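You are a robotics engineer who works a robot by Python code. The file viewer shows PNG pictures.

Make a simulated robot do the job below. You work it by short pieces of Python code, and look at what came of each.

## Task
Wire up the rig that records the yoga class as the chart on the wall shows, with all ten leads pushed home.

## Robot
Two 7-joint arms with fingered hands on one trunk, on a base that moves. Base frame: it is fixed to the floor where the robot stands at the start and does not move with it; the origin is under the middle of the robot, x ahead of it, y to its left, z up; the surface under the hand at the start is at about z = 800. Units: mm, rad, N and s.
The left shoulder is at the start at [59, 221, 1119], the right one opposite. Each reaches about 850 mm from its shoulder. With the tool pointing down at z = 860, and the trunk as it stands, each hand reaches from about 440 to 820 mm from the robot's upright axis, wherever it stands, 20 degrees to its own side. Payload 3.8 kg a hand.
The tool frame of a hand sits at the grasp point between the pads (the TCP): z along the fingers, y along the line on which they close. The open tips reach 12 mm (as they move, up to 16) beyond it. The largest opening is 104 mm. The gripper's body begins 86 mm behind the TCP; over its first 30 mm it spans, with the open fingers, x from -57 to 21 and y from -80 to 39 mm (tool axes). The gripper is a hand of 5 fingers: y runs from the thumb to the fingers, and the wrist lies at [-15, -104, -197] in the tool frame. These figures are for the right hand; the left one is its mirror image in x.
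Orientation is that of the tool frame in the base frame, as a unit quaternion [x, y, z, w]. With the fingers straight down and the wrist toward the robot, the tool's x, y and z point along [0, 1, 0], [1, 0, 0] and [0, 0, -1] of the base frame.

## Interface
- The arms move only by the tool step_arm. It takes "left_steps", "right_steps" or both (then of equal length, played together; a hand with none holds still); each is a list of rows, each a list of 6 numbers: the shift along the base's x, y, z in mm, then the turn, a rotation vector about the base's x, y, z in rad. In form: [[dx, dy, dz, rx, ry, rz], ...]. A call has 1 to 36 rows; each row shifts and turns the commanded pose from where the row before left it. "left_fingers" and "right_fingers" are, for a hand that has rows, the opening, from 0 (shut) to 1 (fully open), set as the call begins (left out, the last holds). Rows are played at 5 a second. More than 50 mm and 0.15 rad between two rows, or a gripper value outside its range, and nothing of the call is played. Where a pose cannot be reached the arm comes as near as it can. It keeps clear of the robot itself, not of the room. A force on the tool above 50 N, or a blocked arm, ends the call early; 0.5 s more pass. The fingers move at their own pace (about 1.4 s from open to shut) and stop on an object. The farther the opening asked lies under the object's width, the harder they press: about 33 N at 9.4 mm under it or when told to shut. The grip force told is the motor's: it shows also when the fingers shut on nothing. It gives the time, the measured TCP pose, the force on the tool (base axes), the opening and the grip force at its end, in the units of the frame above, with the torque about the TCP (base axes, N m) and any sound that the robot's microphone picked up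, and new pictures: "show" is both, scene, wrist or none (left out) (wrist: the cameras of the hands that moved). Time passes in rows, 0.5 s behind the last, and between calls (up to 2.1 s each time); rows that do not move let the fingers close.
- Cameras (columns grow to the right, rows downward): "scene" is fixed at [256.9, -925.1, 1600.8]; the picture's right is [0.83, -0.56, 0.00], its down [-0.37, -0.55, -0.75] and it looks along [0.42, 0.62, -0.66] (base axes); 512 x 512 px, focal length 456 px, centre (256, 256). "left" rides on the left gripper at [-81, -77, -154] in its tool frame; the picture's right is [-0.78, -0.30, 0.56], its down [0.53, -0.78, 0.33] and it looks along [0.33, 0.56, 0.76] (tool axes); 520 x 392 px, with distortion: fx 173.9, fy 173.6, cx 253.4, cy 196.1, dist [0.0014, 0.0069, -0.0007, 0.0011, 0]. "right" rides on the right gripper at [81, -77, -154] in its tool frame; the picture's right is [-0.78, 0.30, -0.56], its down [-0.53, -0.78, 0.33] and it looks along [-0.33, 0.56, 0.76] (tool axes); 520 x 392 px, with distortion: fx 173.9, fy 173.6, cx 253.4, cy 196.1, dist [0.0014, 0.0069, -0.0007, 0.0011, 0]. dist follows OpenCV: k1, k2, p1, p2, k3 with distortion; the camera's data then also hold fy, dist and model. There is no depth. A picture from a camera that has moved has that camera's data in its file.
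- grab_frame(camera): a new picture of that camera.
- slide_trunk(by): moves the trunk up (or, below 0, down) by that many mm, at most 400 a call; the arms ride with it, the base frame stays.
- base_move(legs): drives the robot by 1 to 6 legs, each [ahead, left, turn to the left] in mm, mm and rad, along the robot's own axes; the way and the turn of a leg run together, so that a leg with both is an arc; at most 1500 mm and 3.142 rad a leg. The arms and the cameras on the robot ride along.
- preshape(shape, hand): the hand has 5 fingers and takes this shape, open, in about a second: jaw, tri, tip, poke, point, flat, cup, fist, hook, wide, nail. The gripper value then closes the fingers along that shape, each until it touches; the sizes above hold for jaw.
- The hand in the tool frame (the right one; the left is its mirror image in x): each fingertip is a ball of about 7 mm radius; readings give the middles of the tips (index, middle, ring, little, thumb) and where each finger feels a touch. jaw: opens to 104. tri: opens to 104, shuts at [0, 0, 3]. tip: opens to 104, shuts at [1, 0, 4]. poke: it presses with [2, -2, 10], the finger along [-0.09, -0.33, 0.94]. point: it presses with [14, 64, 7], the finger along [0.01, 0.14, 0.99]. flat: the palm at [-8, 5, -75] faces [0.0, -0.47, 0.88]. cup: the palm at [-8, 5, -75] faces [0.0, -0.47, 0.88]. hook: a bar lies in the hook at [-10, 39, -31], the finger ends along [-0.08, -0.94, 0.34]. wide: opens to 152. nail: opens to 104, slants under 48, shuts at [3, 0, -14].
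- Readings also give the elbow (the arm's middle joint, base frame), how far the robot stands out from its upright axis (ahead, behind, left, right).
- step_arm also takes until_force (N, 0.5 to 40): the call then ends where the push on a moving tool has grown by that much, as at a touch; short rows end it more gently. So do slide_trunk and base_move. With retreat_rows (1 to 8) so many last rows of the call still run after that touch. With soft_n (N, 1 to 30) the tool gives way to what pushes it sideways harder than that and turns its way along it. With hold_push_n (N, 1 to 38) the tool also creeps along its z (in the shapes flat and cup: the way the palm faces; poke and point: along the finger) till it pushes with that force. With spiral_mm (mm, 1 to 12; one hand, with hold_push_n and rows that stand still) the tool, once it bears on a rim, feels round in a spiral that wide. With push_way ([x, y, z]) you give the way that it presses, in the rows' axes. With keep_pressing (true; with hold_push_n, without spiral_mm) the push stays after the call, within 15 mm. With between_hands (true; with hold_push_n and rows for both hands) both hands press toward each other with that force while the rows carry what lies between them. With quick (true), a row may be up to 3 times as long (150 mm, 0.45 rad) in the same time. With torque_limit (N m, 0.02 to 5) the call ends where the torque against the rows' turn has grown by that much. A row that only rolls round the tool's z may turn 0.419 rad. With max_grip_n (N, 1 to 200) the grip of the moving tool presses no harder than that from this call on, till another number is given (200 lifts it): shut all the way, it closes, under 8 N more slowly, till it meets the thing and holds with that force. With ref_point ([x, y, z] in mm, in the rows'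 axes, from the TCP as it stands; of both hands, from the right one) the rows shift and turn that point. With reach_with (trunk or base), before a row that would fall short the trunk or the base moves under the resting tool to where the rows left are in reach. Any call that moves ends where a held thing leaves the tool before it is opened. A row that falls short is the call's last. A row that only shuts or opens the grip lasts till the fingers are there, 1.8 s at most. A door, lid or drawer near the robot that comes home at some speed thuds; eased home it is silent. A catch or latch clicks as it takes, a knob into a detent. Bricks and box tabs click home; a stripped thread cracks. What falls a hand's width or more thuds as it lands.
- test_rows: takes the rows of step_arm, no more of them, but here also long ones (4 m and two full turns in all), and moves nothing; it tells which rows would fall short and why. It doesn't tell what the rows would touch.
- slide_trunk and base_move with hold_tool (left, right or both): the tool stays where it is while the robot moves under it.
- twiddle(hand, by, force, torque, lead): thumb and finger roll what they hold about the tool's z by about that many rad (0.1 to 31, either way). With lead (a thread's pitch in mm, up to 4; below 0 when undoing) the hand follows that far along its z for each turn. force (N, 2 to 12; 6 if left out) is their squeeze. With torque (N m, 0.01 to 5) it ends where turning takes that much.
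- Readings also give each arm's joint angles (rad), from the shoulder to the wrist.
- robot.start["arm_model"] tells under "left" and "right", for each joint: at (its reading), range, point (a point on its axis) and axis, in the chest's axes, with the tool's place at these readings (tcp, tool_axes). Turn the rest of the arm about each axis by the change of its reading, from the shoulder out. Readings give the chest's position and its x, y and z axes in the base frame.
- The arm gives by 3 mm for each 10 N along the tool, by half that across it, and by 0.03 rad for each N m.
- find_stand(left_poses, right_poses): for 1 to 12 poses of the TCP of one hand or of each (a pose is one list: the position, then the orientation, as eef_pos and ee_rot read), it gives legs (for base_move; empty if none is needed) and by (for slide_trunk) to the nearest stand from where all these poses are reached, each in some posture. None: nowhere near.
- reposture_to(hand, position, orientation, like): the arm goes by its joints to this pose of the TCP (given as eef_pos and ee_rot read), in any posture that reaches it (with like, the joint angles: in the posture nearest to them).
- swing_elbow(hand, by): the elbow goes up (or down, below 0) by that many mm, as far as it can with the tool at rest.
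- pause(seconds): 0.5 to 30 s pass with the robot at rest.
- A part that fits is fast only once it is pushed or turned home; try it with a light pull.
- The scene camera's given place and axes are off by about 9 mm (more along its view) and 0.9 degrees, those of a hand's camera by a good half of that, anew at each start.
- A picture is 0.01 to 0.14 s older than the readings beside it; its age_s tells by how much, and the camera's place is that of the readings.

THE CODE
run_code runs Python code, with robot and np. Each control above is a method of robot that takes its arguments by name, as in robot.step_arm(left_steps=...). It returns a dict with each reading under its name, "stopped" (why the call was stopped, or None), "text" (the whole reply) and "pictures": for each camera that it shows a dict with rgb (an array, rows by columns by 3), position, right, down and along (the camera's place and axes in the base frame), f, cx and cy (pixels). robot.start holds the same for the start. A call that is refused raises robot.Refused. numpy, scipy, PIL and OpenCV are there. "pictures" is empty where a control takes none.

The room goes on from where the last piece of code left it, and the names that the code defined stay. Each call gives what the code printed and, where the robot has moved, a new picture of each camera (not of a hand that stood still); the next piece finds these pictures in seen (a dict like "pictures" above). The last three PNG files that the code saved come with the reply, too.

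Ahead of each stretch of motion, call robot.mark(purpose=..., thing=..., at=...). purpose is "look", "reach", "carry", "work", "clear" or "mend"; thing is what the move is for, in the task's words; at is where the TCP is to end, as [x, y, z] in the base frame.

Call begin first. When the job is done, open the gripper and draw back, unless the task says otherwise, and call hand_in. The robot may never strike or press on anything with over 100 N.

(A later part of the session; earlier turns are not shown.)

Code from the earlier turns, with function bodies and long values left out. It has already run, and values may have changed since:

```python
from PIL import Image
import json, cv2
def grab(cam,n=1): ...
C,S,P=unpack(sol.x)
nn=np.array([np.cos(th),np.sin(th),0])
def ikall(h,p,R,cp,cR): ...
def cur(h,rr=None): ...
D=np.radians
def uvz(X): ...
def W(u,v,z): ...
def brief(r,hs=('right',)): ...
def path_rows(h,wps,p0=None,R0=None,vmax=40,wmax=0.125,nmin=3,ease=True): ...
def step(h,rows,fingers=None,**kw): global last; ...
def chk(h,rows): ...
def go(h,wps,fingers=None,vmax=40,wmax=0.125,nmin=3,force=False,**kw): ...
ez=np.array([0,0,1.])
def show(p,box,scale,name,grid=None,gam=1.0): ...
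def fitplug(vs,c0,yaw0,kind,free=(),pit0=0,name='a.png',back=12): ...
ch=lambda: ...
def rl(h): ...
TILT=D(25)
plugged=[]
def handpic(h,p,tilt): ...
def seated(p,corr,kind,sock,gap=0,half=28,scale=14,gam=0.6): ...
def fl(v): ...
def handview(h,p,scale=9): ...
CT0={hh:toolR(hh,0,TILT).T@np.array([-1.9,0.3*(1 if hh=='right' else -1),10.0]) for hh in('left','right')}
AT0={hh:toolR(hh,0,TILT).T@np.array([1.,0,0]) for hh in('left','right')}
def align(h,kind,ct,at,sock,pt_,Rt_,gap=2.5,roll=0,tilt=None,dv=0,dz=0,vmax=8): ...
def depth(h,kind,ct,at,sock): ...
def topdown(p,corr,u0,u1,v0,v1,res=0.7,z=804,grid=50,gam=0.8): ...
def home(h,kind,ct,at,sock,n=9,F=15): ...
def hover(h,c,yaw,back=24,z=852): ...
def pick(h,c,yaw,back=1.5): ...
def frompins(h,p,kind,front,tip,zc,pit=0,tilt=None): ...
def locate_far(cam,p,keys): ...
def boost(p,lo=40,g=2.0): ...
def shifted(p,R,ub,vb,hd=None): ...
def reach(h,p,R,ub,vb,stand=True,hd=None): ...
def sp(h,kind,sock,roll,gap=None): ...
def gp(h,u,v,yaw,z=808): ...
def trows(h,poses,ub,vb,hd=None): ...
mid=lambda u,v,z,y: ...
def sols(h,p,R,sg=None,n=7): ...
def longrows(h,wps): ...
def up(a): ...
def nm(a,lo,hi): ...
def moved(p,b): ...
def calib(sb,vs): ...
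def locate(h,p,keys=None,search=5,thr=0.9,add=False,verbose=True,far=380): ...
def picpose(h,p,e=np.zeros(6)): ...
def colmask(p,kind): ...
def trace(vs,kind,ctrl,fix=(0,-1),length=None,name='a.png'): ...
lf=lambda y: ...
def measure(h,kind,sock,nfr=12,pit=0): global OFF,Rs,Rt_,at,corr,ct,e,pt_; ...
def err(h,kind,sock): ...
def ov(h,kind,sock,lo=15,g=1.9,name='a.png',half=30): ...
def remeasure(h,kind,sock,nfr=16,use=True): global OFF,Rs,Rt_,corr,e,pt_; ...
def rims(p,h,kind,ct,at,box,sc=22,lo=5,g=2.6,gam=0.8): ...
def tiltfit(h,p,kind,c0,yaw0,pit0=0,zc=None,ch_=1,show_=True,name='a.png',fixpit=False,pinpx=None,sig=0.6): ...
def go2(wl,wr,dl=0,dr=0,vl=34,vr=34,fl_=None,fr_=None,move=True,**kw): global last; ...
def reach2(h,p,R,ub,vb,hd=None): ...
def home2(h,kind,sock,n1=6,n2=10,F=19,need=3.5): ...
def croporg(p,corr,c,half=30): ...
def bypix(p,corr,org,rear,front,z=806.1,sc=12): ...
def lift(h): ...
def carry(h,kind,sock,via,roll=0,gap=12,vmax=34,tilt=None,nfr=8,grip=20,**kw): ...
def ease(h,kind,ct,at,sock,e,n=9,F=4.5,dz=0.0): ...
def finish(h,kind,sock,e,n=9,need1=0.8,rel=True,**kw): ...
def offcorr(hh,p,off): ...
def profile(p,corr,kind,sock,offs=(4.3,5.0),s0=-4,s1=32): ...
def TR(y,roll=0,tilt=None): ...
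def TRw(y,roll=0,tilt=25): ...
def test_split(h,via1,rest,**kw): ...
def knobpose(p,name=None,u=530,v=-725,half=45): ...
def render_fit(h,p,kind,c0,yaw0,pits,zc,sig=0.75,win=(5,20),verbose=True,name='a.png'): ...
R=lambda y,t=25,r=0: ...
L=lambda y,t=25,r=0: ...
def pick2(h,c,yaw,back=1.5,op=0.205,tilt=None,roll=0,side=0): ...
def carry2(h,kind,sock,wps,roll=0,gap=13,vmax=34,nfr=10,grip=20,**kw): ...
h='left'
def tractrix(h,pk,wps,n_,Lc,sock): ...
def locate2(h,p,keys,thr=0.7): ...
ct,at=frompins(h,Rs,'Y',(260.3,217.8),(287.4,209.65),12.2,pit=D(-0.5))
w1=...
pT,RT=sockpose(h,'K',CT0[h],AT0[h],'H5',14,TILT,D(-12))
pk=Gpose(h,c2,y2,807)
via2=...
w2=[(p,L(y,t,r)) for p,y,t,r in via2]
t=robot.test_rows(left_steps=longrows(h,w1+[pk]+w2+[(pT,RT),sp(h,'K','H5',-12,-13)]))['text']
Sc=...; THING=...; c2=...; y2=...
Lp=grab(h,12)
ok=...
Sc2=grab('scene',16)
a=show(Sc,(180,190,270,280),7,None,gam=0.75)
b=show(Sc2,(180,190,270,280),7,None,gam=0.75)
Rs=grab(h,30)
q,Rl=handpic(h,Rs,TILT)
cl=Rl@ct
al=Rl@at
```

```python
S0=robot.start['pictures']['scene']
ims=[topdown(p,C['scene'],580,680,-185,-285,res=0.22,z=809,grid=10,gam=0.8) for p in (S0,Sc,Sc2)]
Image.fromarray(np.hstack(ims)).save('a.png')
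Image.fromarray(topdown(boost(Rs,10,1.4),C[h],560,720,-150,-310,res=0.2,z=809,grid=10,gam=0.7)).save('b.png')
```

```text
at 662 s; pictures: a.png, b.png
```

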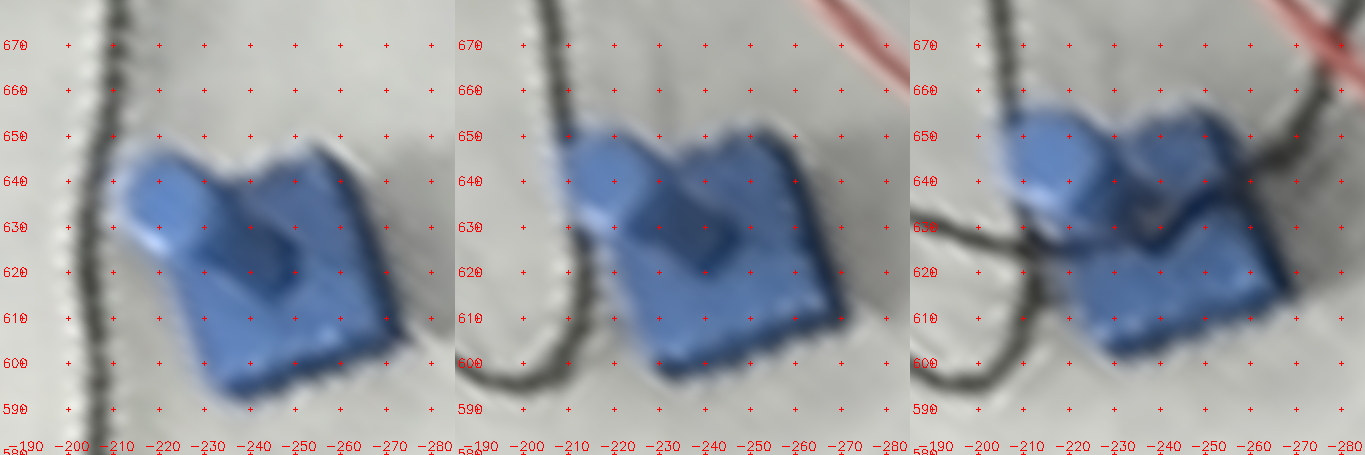

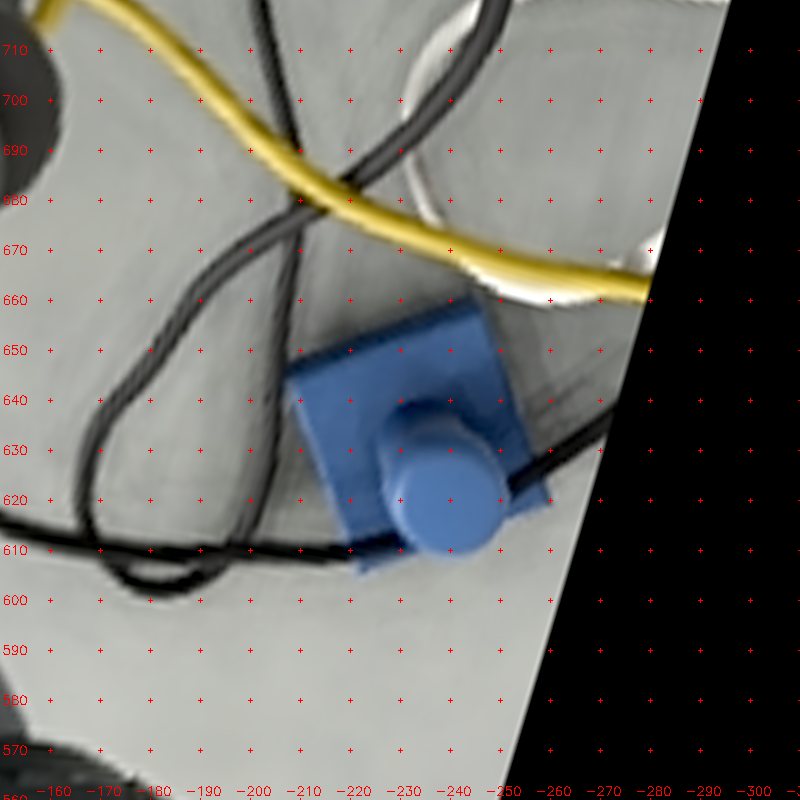

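```python
pt_,Rt_,OFF=locate2(h,Rs,['H5'])
ct,at=frompins(h,Rs,'K',(259.9,217.4),(268.7,214.2),12.2,pit=D(0.5))
e=err(h,'K','H5')
align(h,'K',ct,at,'H5',pt_,Rt_,gap=4.0,roll=D(-12)); rl(h)
remeasure(h,'K','H5',30,use=False); depth(h,'K',ct,at,'H5')
```

```text
['H5'] OFF [ 0.61 -2.17 -0.53] res [0.04 0.06]
pin length 10.0 centre [-0.08 -0.88 12.21] yaw -0.5
tip - socket (u,v,z) [-12.67  -0.52  -0.91] axis yaw,pitch [-0.15  0.56]
t 662.8 stopped None
left [771.8  -8.3 889.1] uvz [ 762.91 -117.13  889.1 ] F [-0.9, 0.3, 0.1] T [0.02, 0.01, -0.01] gap 6.0 grip 8.5 q [1.969, 0.452, -2.154, 1.108, -1.766, 1.246, -0.649] elbow [385.5, 6.3, 1167.2]
  > left joints allow a turn about the tool's z of: [3.142, -0.698]
['fingertips: [[-4.5, 8.6, -12.5], [8.7, -1.7, -59.1], [25.1, -3.6, -65.8], [36.8, -5.4, -70.5], [-4.2, -13.2, -14.1]]', 'touch: [[-4.5, 4.8, -13.1], -, -, -, [-3.2, -7.7, -13.9]]']
locate [] true - reading (uvz) [-0.55 -0.89  0.52] res None
tip - socket (u,v,z) [-4.75  0.99  0.73] axis yaw,pitch [ 0.03 -0.22]
tip by readings [-4.81  4.03  0.76]
at 663 s; pictures: scene, left, a.png
```

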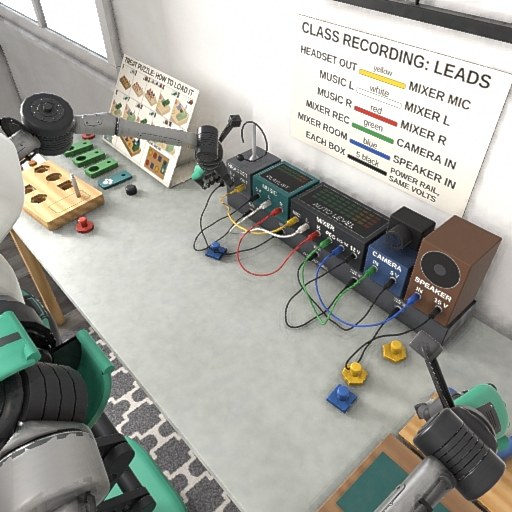

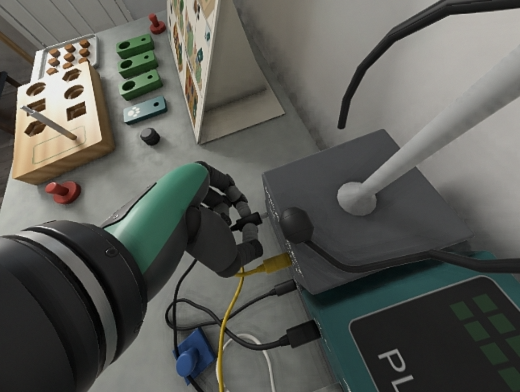

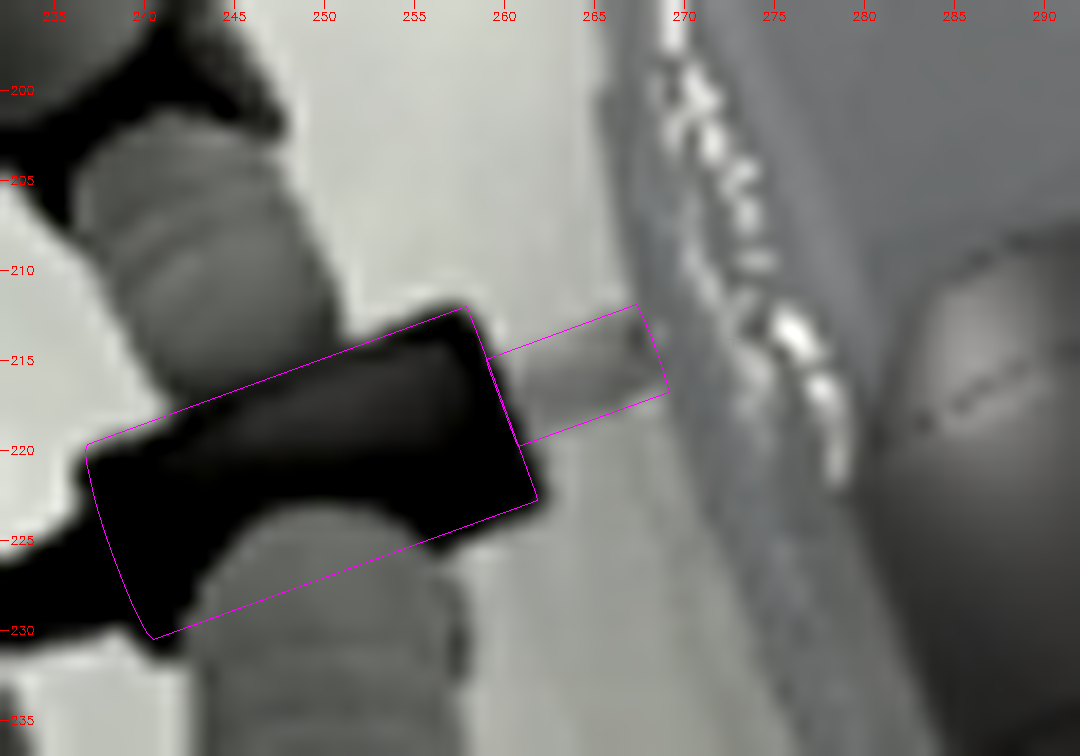

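```python
e=np.array([-4.3,0.2,0.35]); sn=finish(h,'K','H5',e,need1=1.0); print(sn,plugged,len(plugged))
```

```text
t 665.2 stopped None
left [778.1  -7.4 888.6] uvz [ 769.27 -117.13  888.6 ] F [-3.8, 0.2, -1.0] T [-0.02, 0.0, 0.03] gap 6.7 grip 11.0 q [1.951, 0.429, -2.147, 1.058, -1.759, 1.241, -0.672] elbow [390.4, -0.3, 1163.3]
  > left joints allow a turn about the tool's z of: [3.142, -0.524]
['mean force: [-1.38, -0.21, -0.37]', 'fingertips: [[-4.5, 8.6, -12.5], [9.2, -1.5, -58.1], [24.2, -5.4, -65.4], [37.2, -5.7, -70.1], [-3.3, -13.1, -14.9]]', 'touch: [[-4.6, 5.0, -11.9], -, -, -, [-2.8, -7.2, -13.8]]']
tip by readings [1.53 4.03 0.3 ]
t 666.8 stopped None
left [782.3  -8.4 889. ] uvz [ 773.29 -118.71  889.  ] F [-6.0, -1.3, -0.4] T [0.02, -0.06, 0.04] gap 6.7 grip 12.7 q [1.941, 0.415, -2.142, 1.026, -1.754, 1.239, -0.686] elbow [392.2, -4.2, 1161.1]
  > left joints allow a turn about the tool's z of: [2.967, -0.524]
['mean force: [-5.28, -0.48, -0.86]', 'fingertips: [[-2.6, 9.5, -13.1], [9.2, -1.5, -58.1], [24.2, -5.4, -65.4], [37.2, -5.7, -70.1], [-1.6, -12.8, -15.4]]', 'touch: [[-2.8, 5.3, -12.8], -, -, -, [-3.1, -8.1, -13.2]]']
tip by readings [5.54 2.51 0.7 ]
t 669.3 stopped None
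left [789.1  -6.8 888.7] uvz [ 780.24 -118.08  888.7 ] F [-16.3, -1.9, 0.3] T [0.02, -0.2, 0.03] gap 6.6 grip 20.5 q [1.916, 0.38, -2.133, 0.948, -1.74, 1.236, -0.724] elbow [398.3, -15.2, 1153.4]
  > left joints allow a turn about the tool's z of: [2.967, -0.349]
  > heard: snap
['mean force: [-12.41, -1.59, -0.9]', 'fingertips: [[-3.9, 9.2, -12.9], [9.2, -1.5, -58.1], [25.0, -4.2, -65.2], [37.2, -5.7, -70.1], [-1.4, -12.0, -15.8]]', 'touch: [[-4.1, 4.5, -11.2], -, -, -, [-2.2, -7.8, -13.2]]']
tip by readings [12.5   3.18  0.39]
snap True
t 670.8 stopped None
left [785.1  -8.3 889. ] uvz [ 776.07 -119.01  889.  ] F [3.0, -0.3, 0.4] T [-0.01, 0.06, -0.08] gap 5.3 grip 19.7 q [1.937, 0.41, -2.136, 1.016, -1.754, 1.239, -0.695] elbow [393.6, -4.4, 1160.5]
  > left joints allow a turn about the tool's z of: [2.967, -0.524]
moved back 4.2 mean F [-0.67, 0.02, -0.46]
t 672.5 stopped None
left [784.7  -7.8 889.4] uvz [ 775.75 -118.45  889.4 ] F [0.4, -0.5, -0.8] T [0.0, 0.0, -0.02] gap 26.3 grip 0.1 q [1.937, 0.41, -2.136, 1.014, -1.754, 1.239, -0.696] elbow [393.6, -4.4, 1160.5]
  > left joints allow a turn about the tool's z of: [2.967, -0.524]
True ['P3', 'P2', 'MR', 'XMIC', 'XL', 'XR', 'P5', 'S15', 'SIN', 'ML', 'C5', 'P4', 'XREC', 'XROOM', 'X12', 'CIN', 'P1', 'M5', 'HOUT', 'H5'] 20
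at 673 s; pictures: scene, left
```

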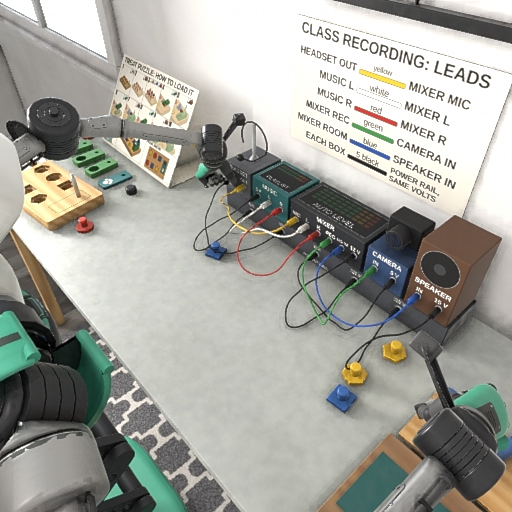

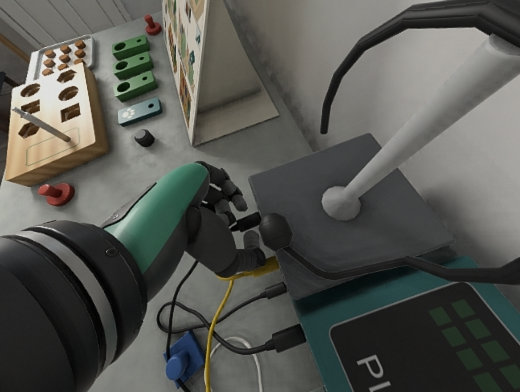

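```python
pl,Rl_=cur('left')
robot.mark(purpose='clear',thing=THING,at=fl(W(545,-60,1020)))
step('left',path_rows('left',[(pl-nn*16+ez*16,Rl_),(pl-nn*62+ez*62,Rl_)],vmax=24))
wl=[(W(630,-90,1000),L(-18,33,-5)),(W(545,-60,1020),L(-38,40))]
rows=path_rows('left',wl,vmax=30)
if chk('left',rows):
    last=robot.step_arm(left_steps=rows,right_steps=[[0]*6]*len(rows),left_fingers=1.0,right_fingers=1.0); brief(last,('left','right'))
Sc=grab('scene',24); Lp=grab('left',30); Rp=grab('right',12)
show(Sc,(180,160,330,290),8,'a.png',gam=0.75)
show(Sc,(280,215,460,420),6,'b.png',gam=0.75)
show(boost(Lp,10,1.4),(280,130,520,392),4.5,'c.png',gam=0.8)
```

```text
t 674.2 stopped None
left [720.9 -17.  951.9] uvz [ 711.29 -118.56  951.9 ] F [0.3, -0.1, 0.2] T [0.02, -0.02, -0.03] gap 26.3 grip 0.1 q [2.15, 0.616, -2.136, 1.433, -1.778, 1.381, -0.569] elbow [347.0, 45.2, 1207.8]
  > left joints allow a turn about the tool's z of: [2.094, -4.014]
9 every row is in reach
t 676.5 stopped None
left [ 550.3   17.3 1019.7] uvz [ 547.23  -60.53 1019.7 ] F [-0.3, -0.1, -0.4] T [0.03, 0.02, 0.02] gap 98.2 grip 0.0 q [2.426, 1.696, -2.107, 2.41, -2.281, 1.196, -1.155] elbow [92.5, 158.7, 1103.4]
right [ 659.4 -795.  1000.1] uvz [ 540.62 -880.1  1000.1 ] F [0.0, 0.4, -0.5] T [-0.01, 0.02, 0.0] gap 94.7 grip 0.1 q [2.379, 1.826, -1.983, 1.724, 1.672, -0.998, 0.508] elbow [201.2, -866.2, 1078.5]
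  > left joints allow a turn about the tool's z of: [0.873, -4.887]
  > right joints allow a turn about the tool's z of: [2.443, -1.222]
at 708 s; pictures: scene, right, left, a.png, b.png, c.png
```

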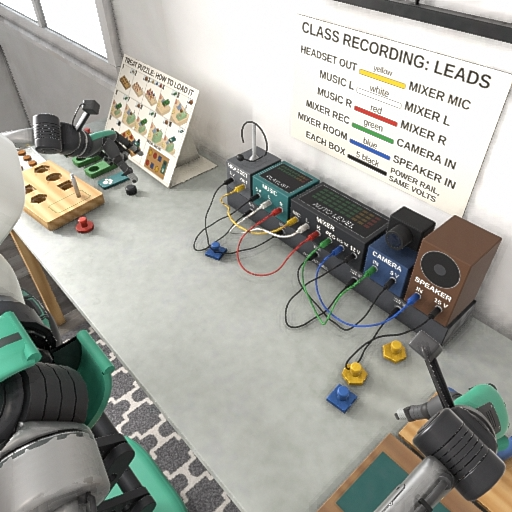

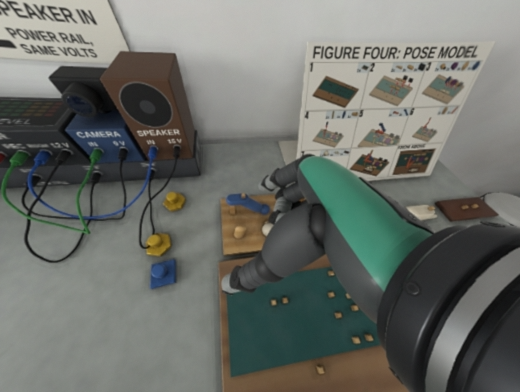

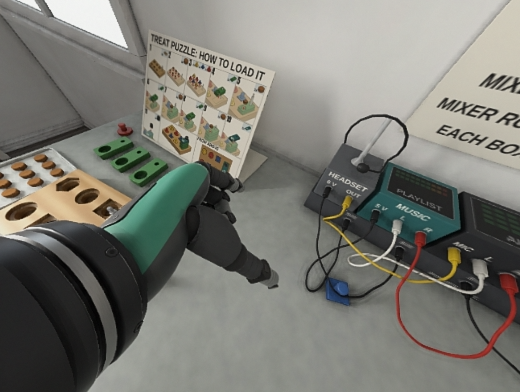

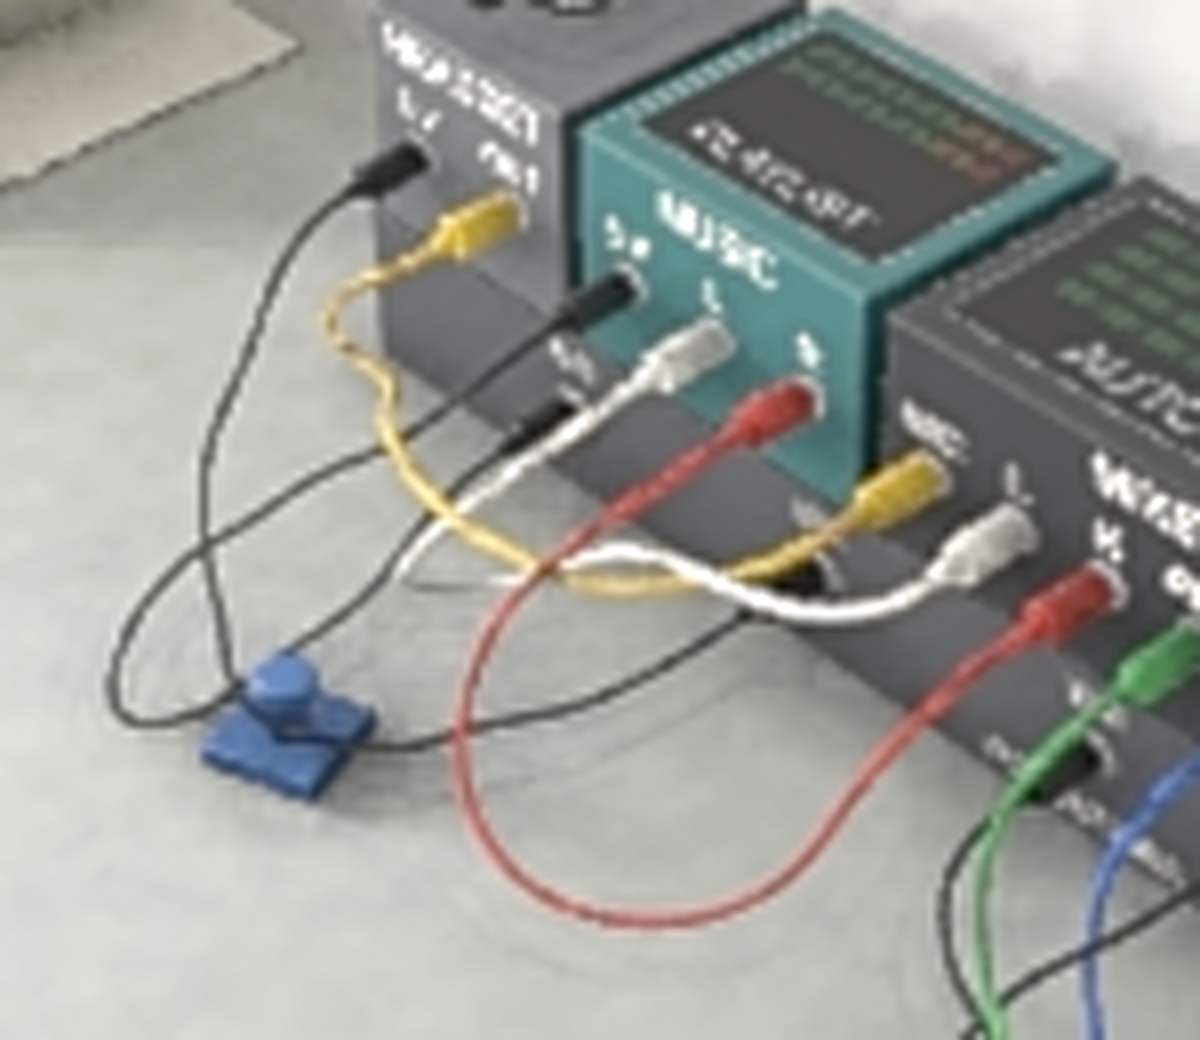

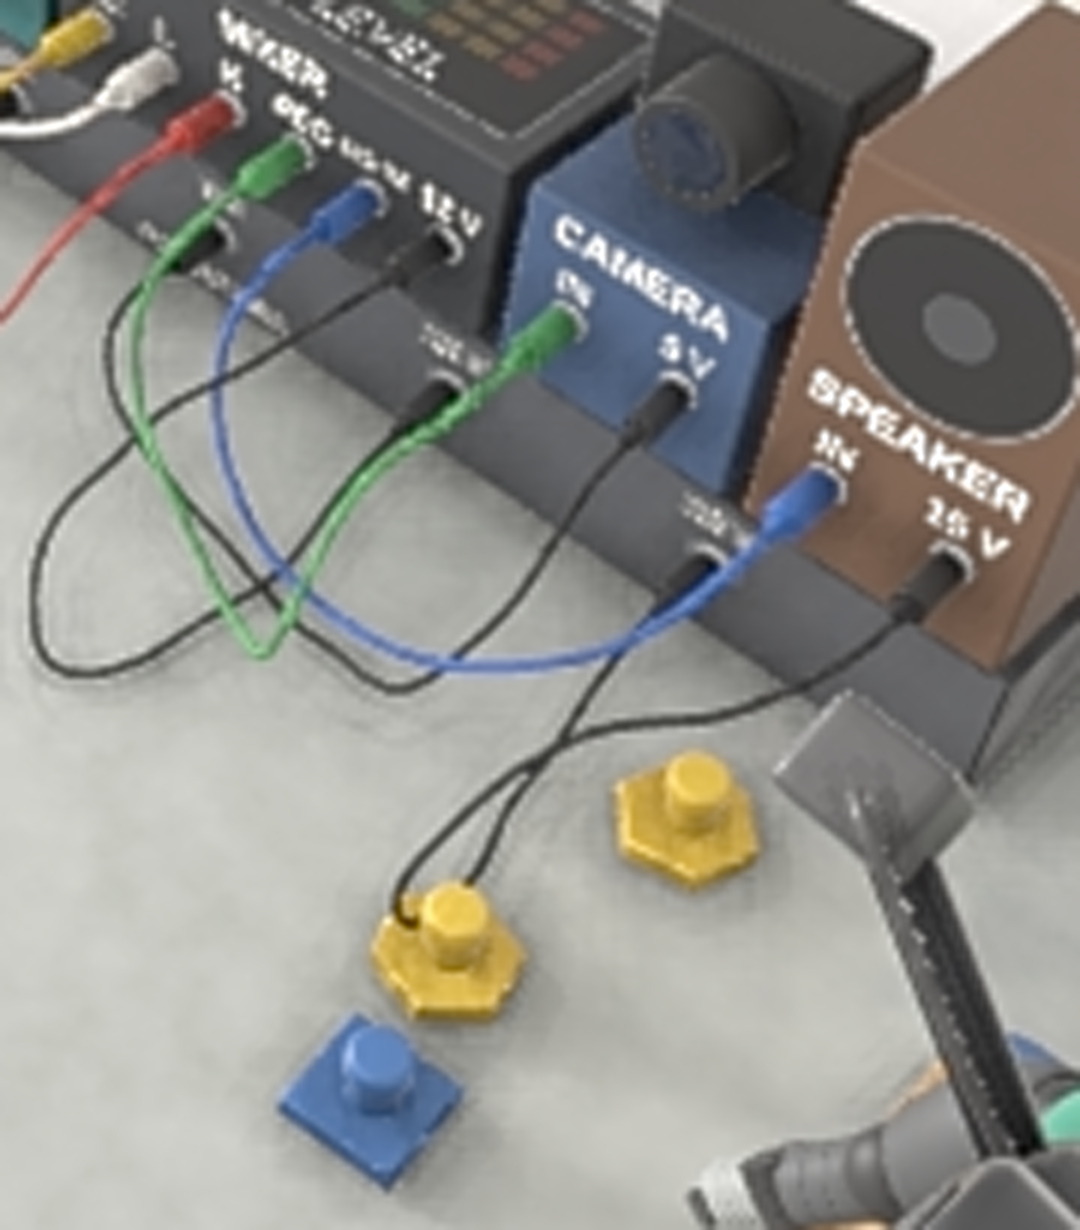

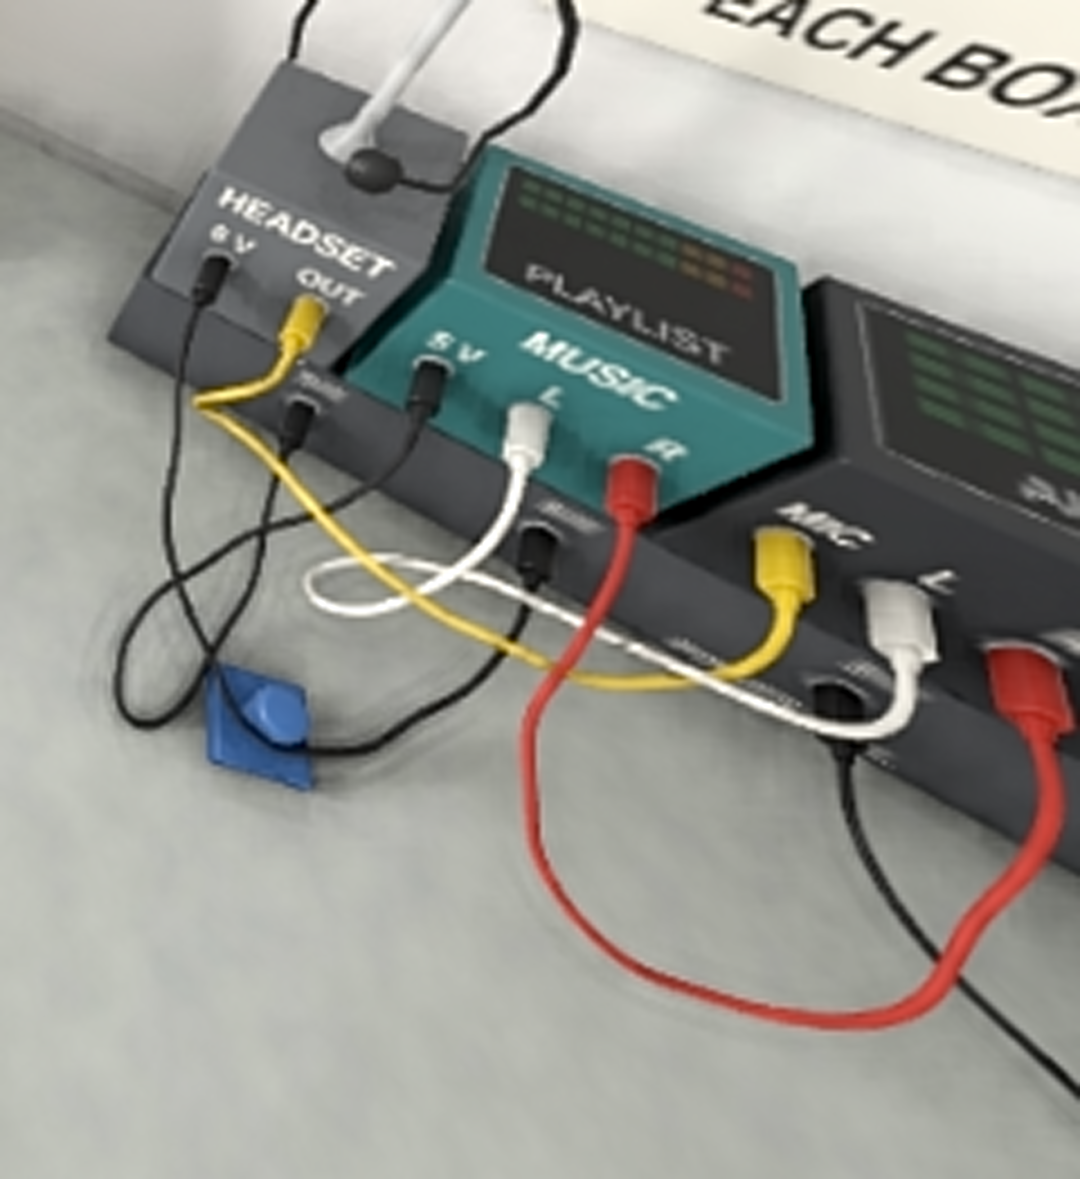

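```python
Sc=grab('scene',24)
kinds=dict(H5='K',HOUT='Y',M5='K',ML='W',MR='R',XMIC='Y',XL='W',XR='R',XREC='G',XROOM='B',X12='K',CIN='G',C5='K',SIN='B',S15='K',P1='K',P2='K',P3='K',P4='K',P5='K')
ims=[]
for k,kd in kinds.items():
    a=seated(Sc,C['scene'],kd,k,1.2,half=12,scale=12).copy(); cv2.putText(a,k,(4,18),0,0.6,(255,255,0),2); ims.append(a)
Image.fromarray(np.vstack([np.hstack(ims[i*5:i*5+5]) for i in range(4)])).save('a.png')
Image.fromarray(np.vstack([topdown(p,C['scene'],330,800,260,-900,res=0.85,z=806,grid=50,gam=0.85) for p in (S0,Sc)])).save('b.png')
Image.fromarray(np.vstack([np.hstack([topdown(p,C['scene'],580,680,-185,-285,res=0.25,z=809,grid=10,gam=0.8),topdown(p,C['scene'],485,585,-675,-775,res=0.25,z=809,grid=10,gam=0.8),topdown(p,C['scene'],560,660,-655,-755,res=0.25,z=809,grid=10,gam=0.8)]) for p in (S0,Sc)])).save('c.png')
```

```text
at 721 s; pictures: a.png, b.png, c.png
```

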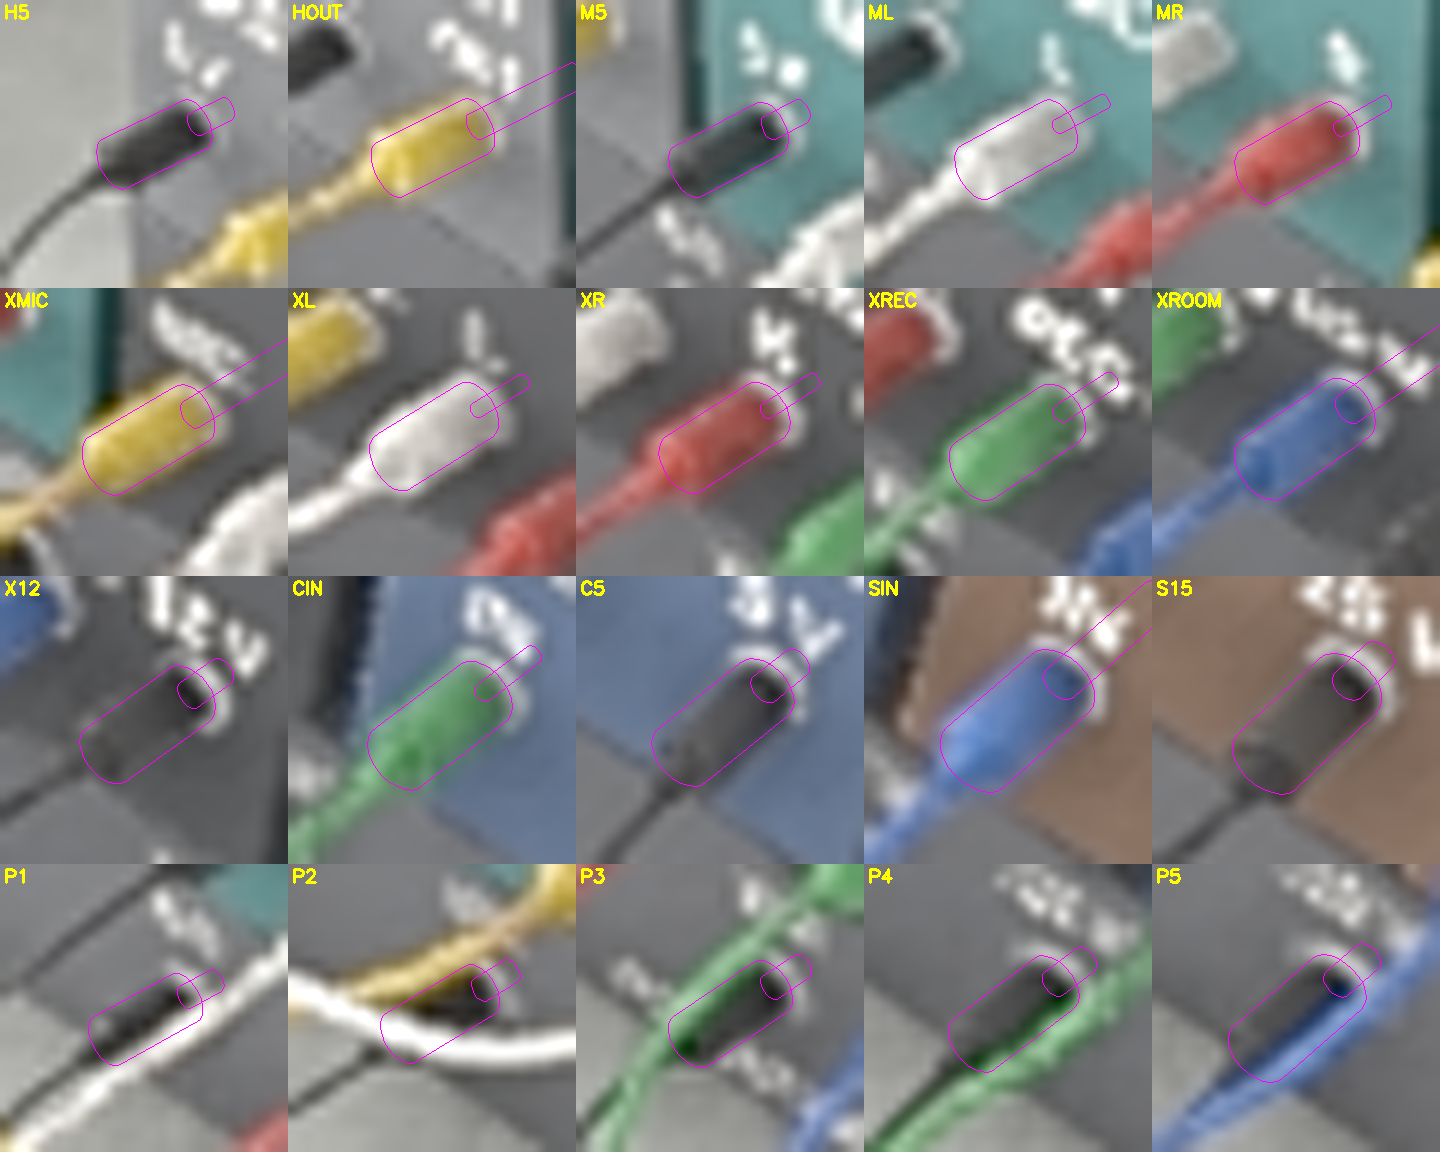

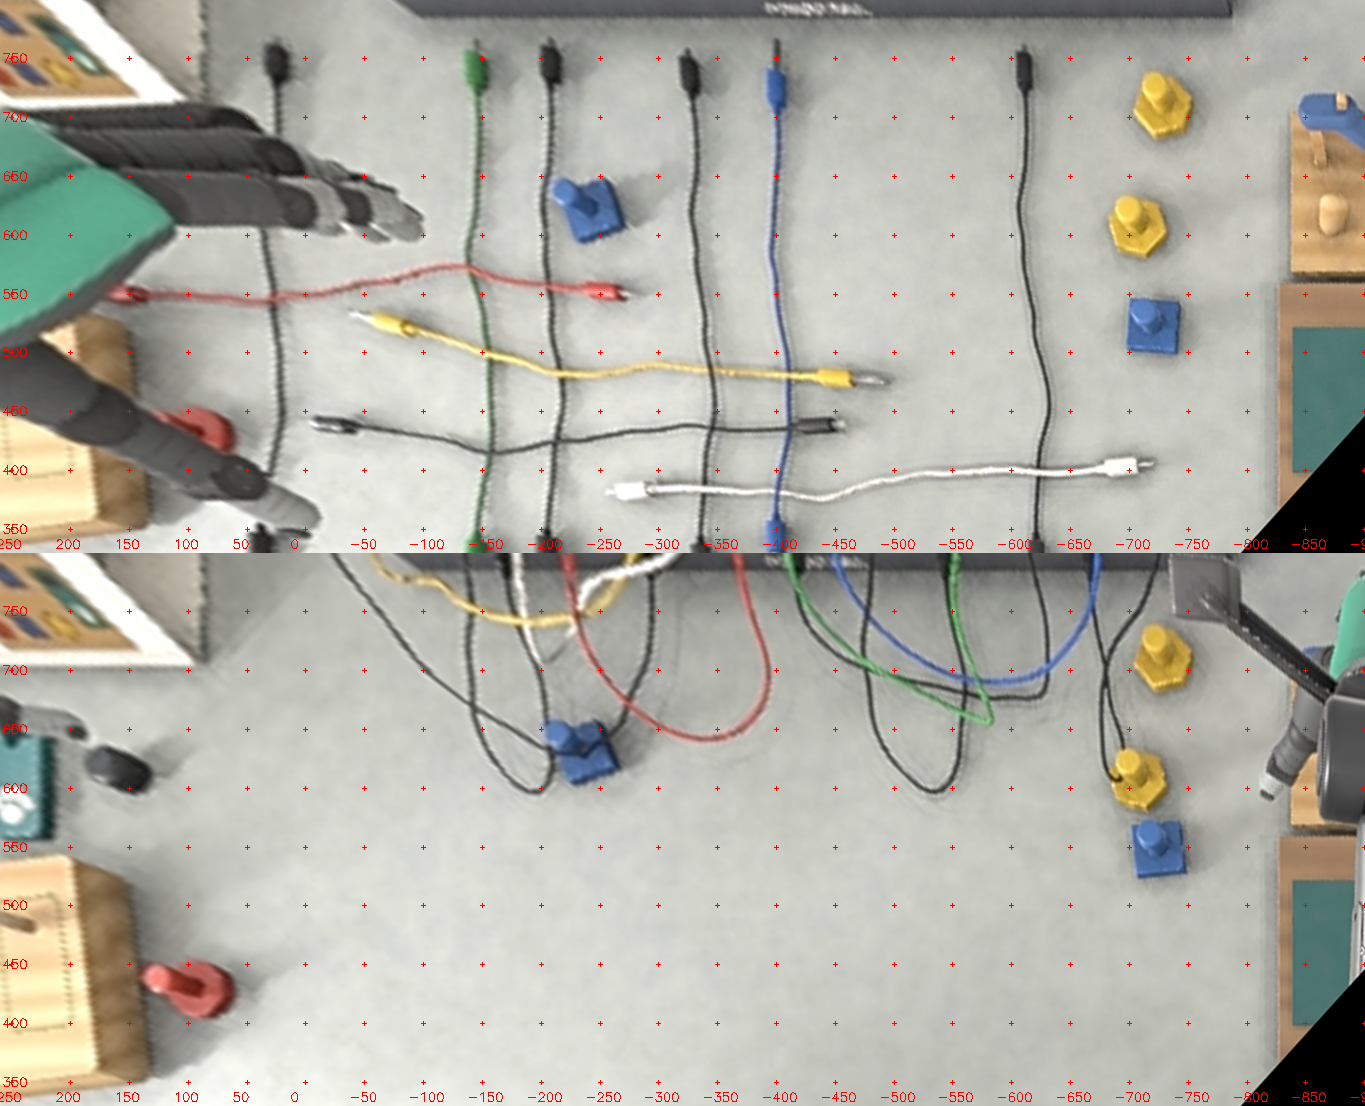

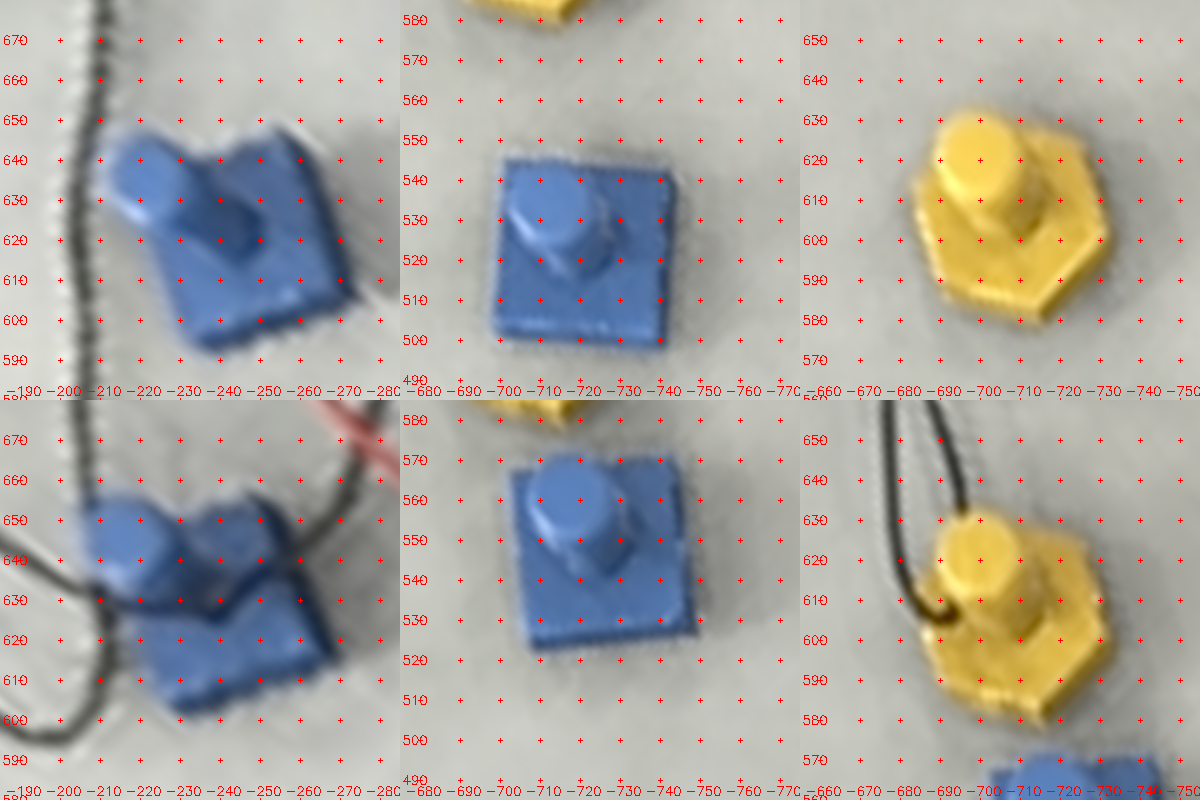

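Request:
hand_in()

```text
Handed in.
```

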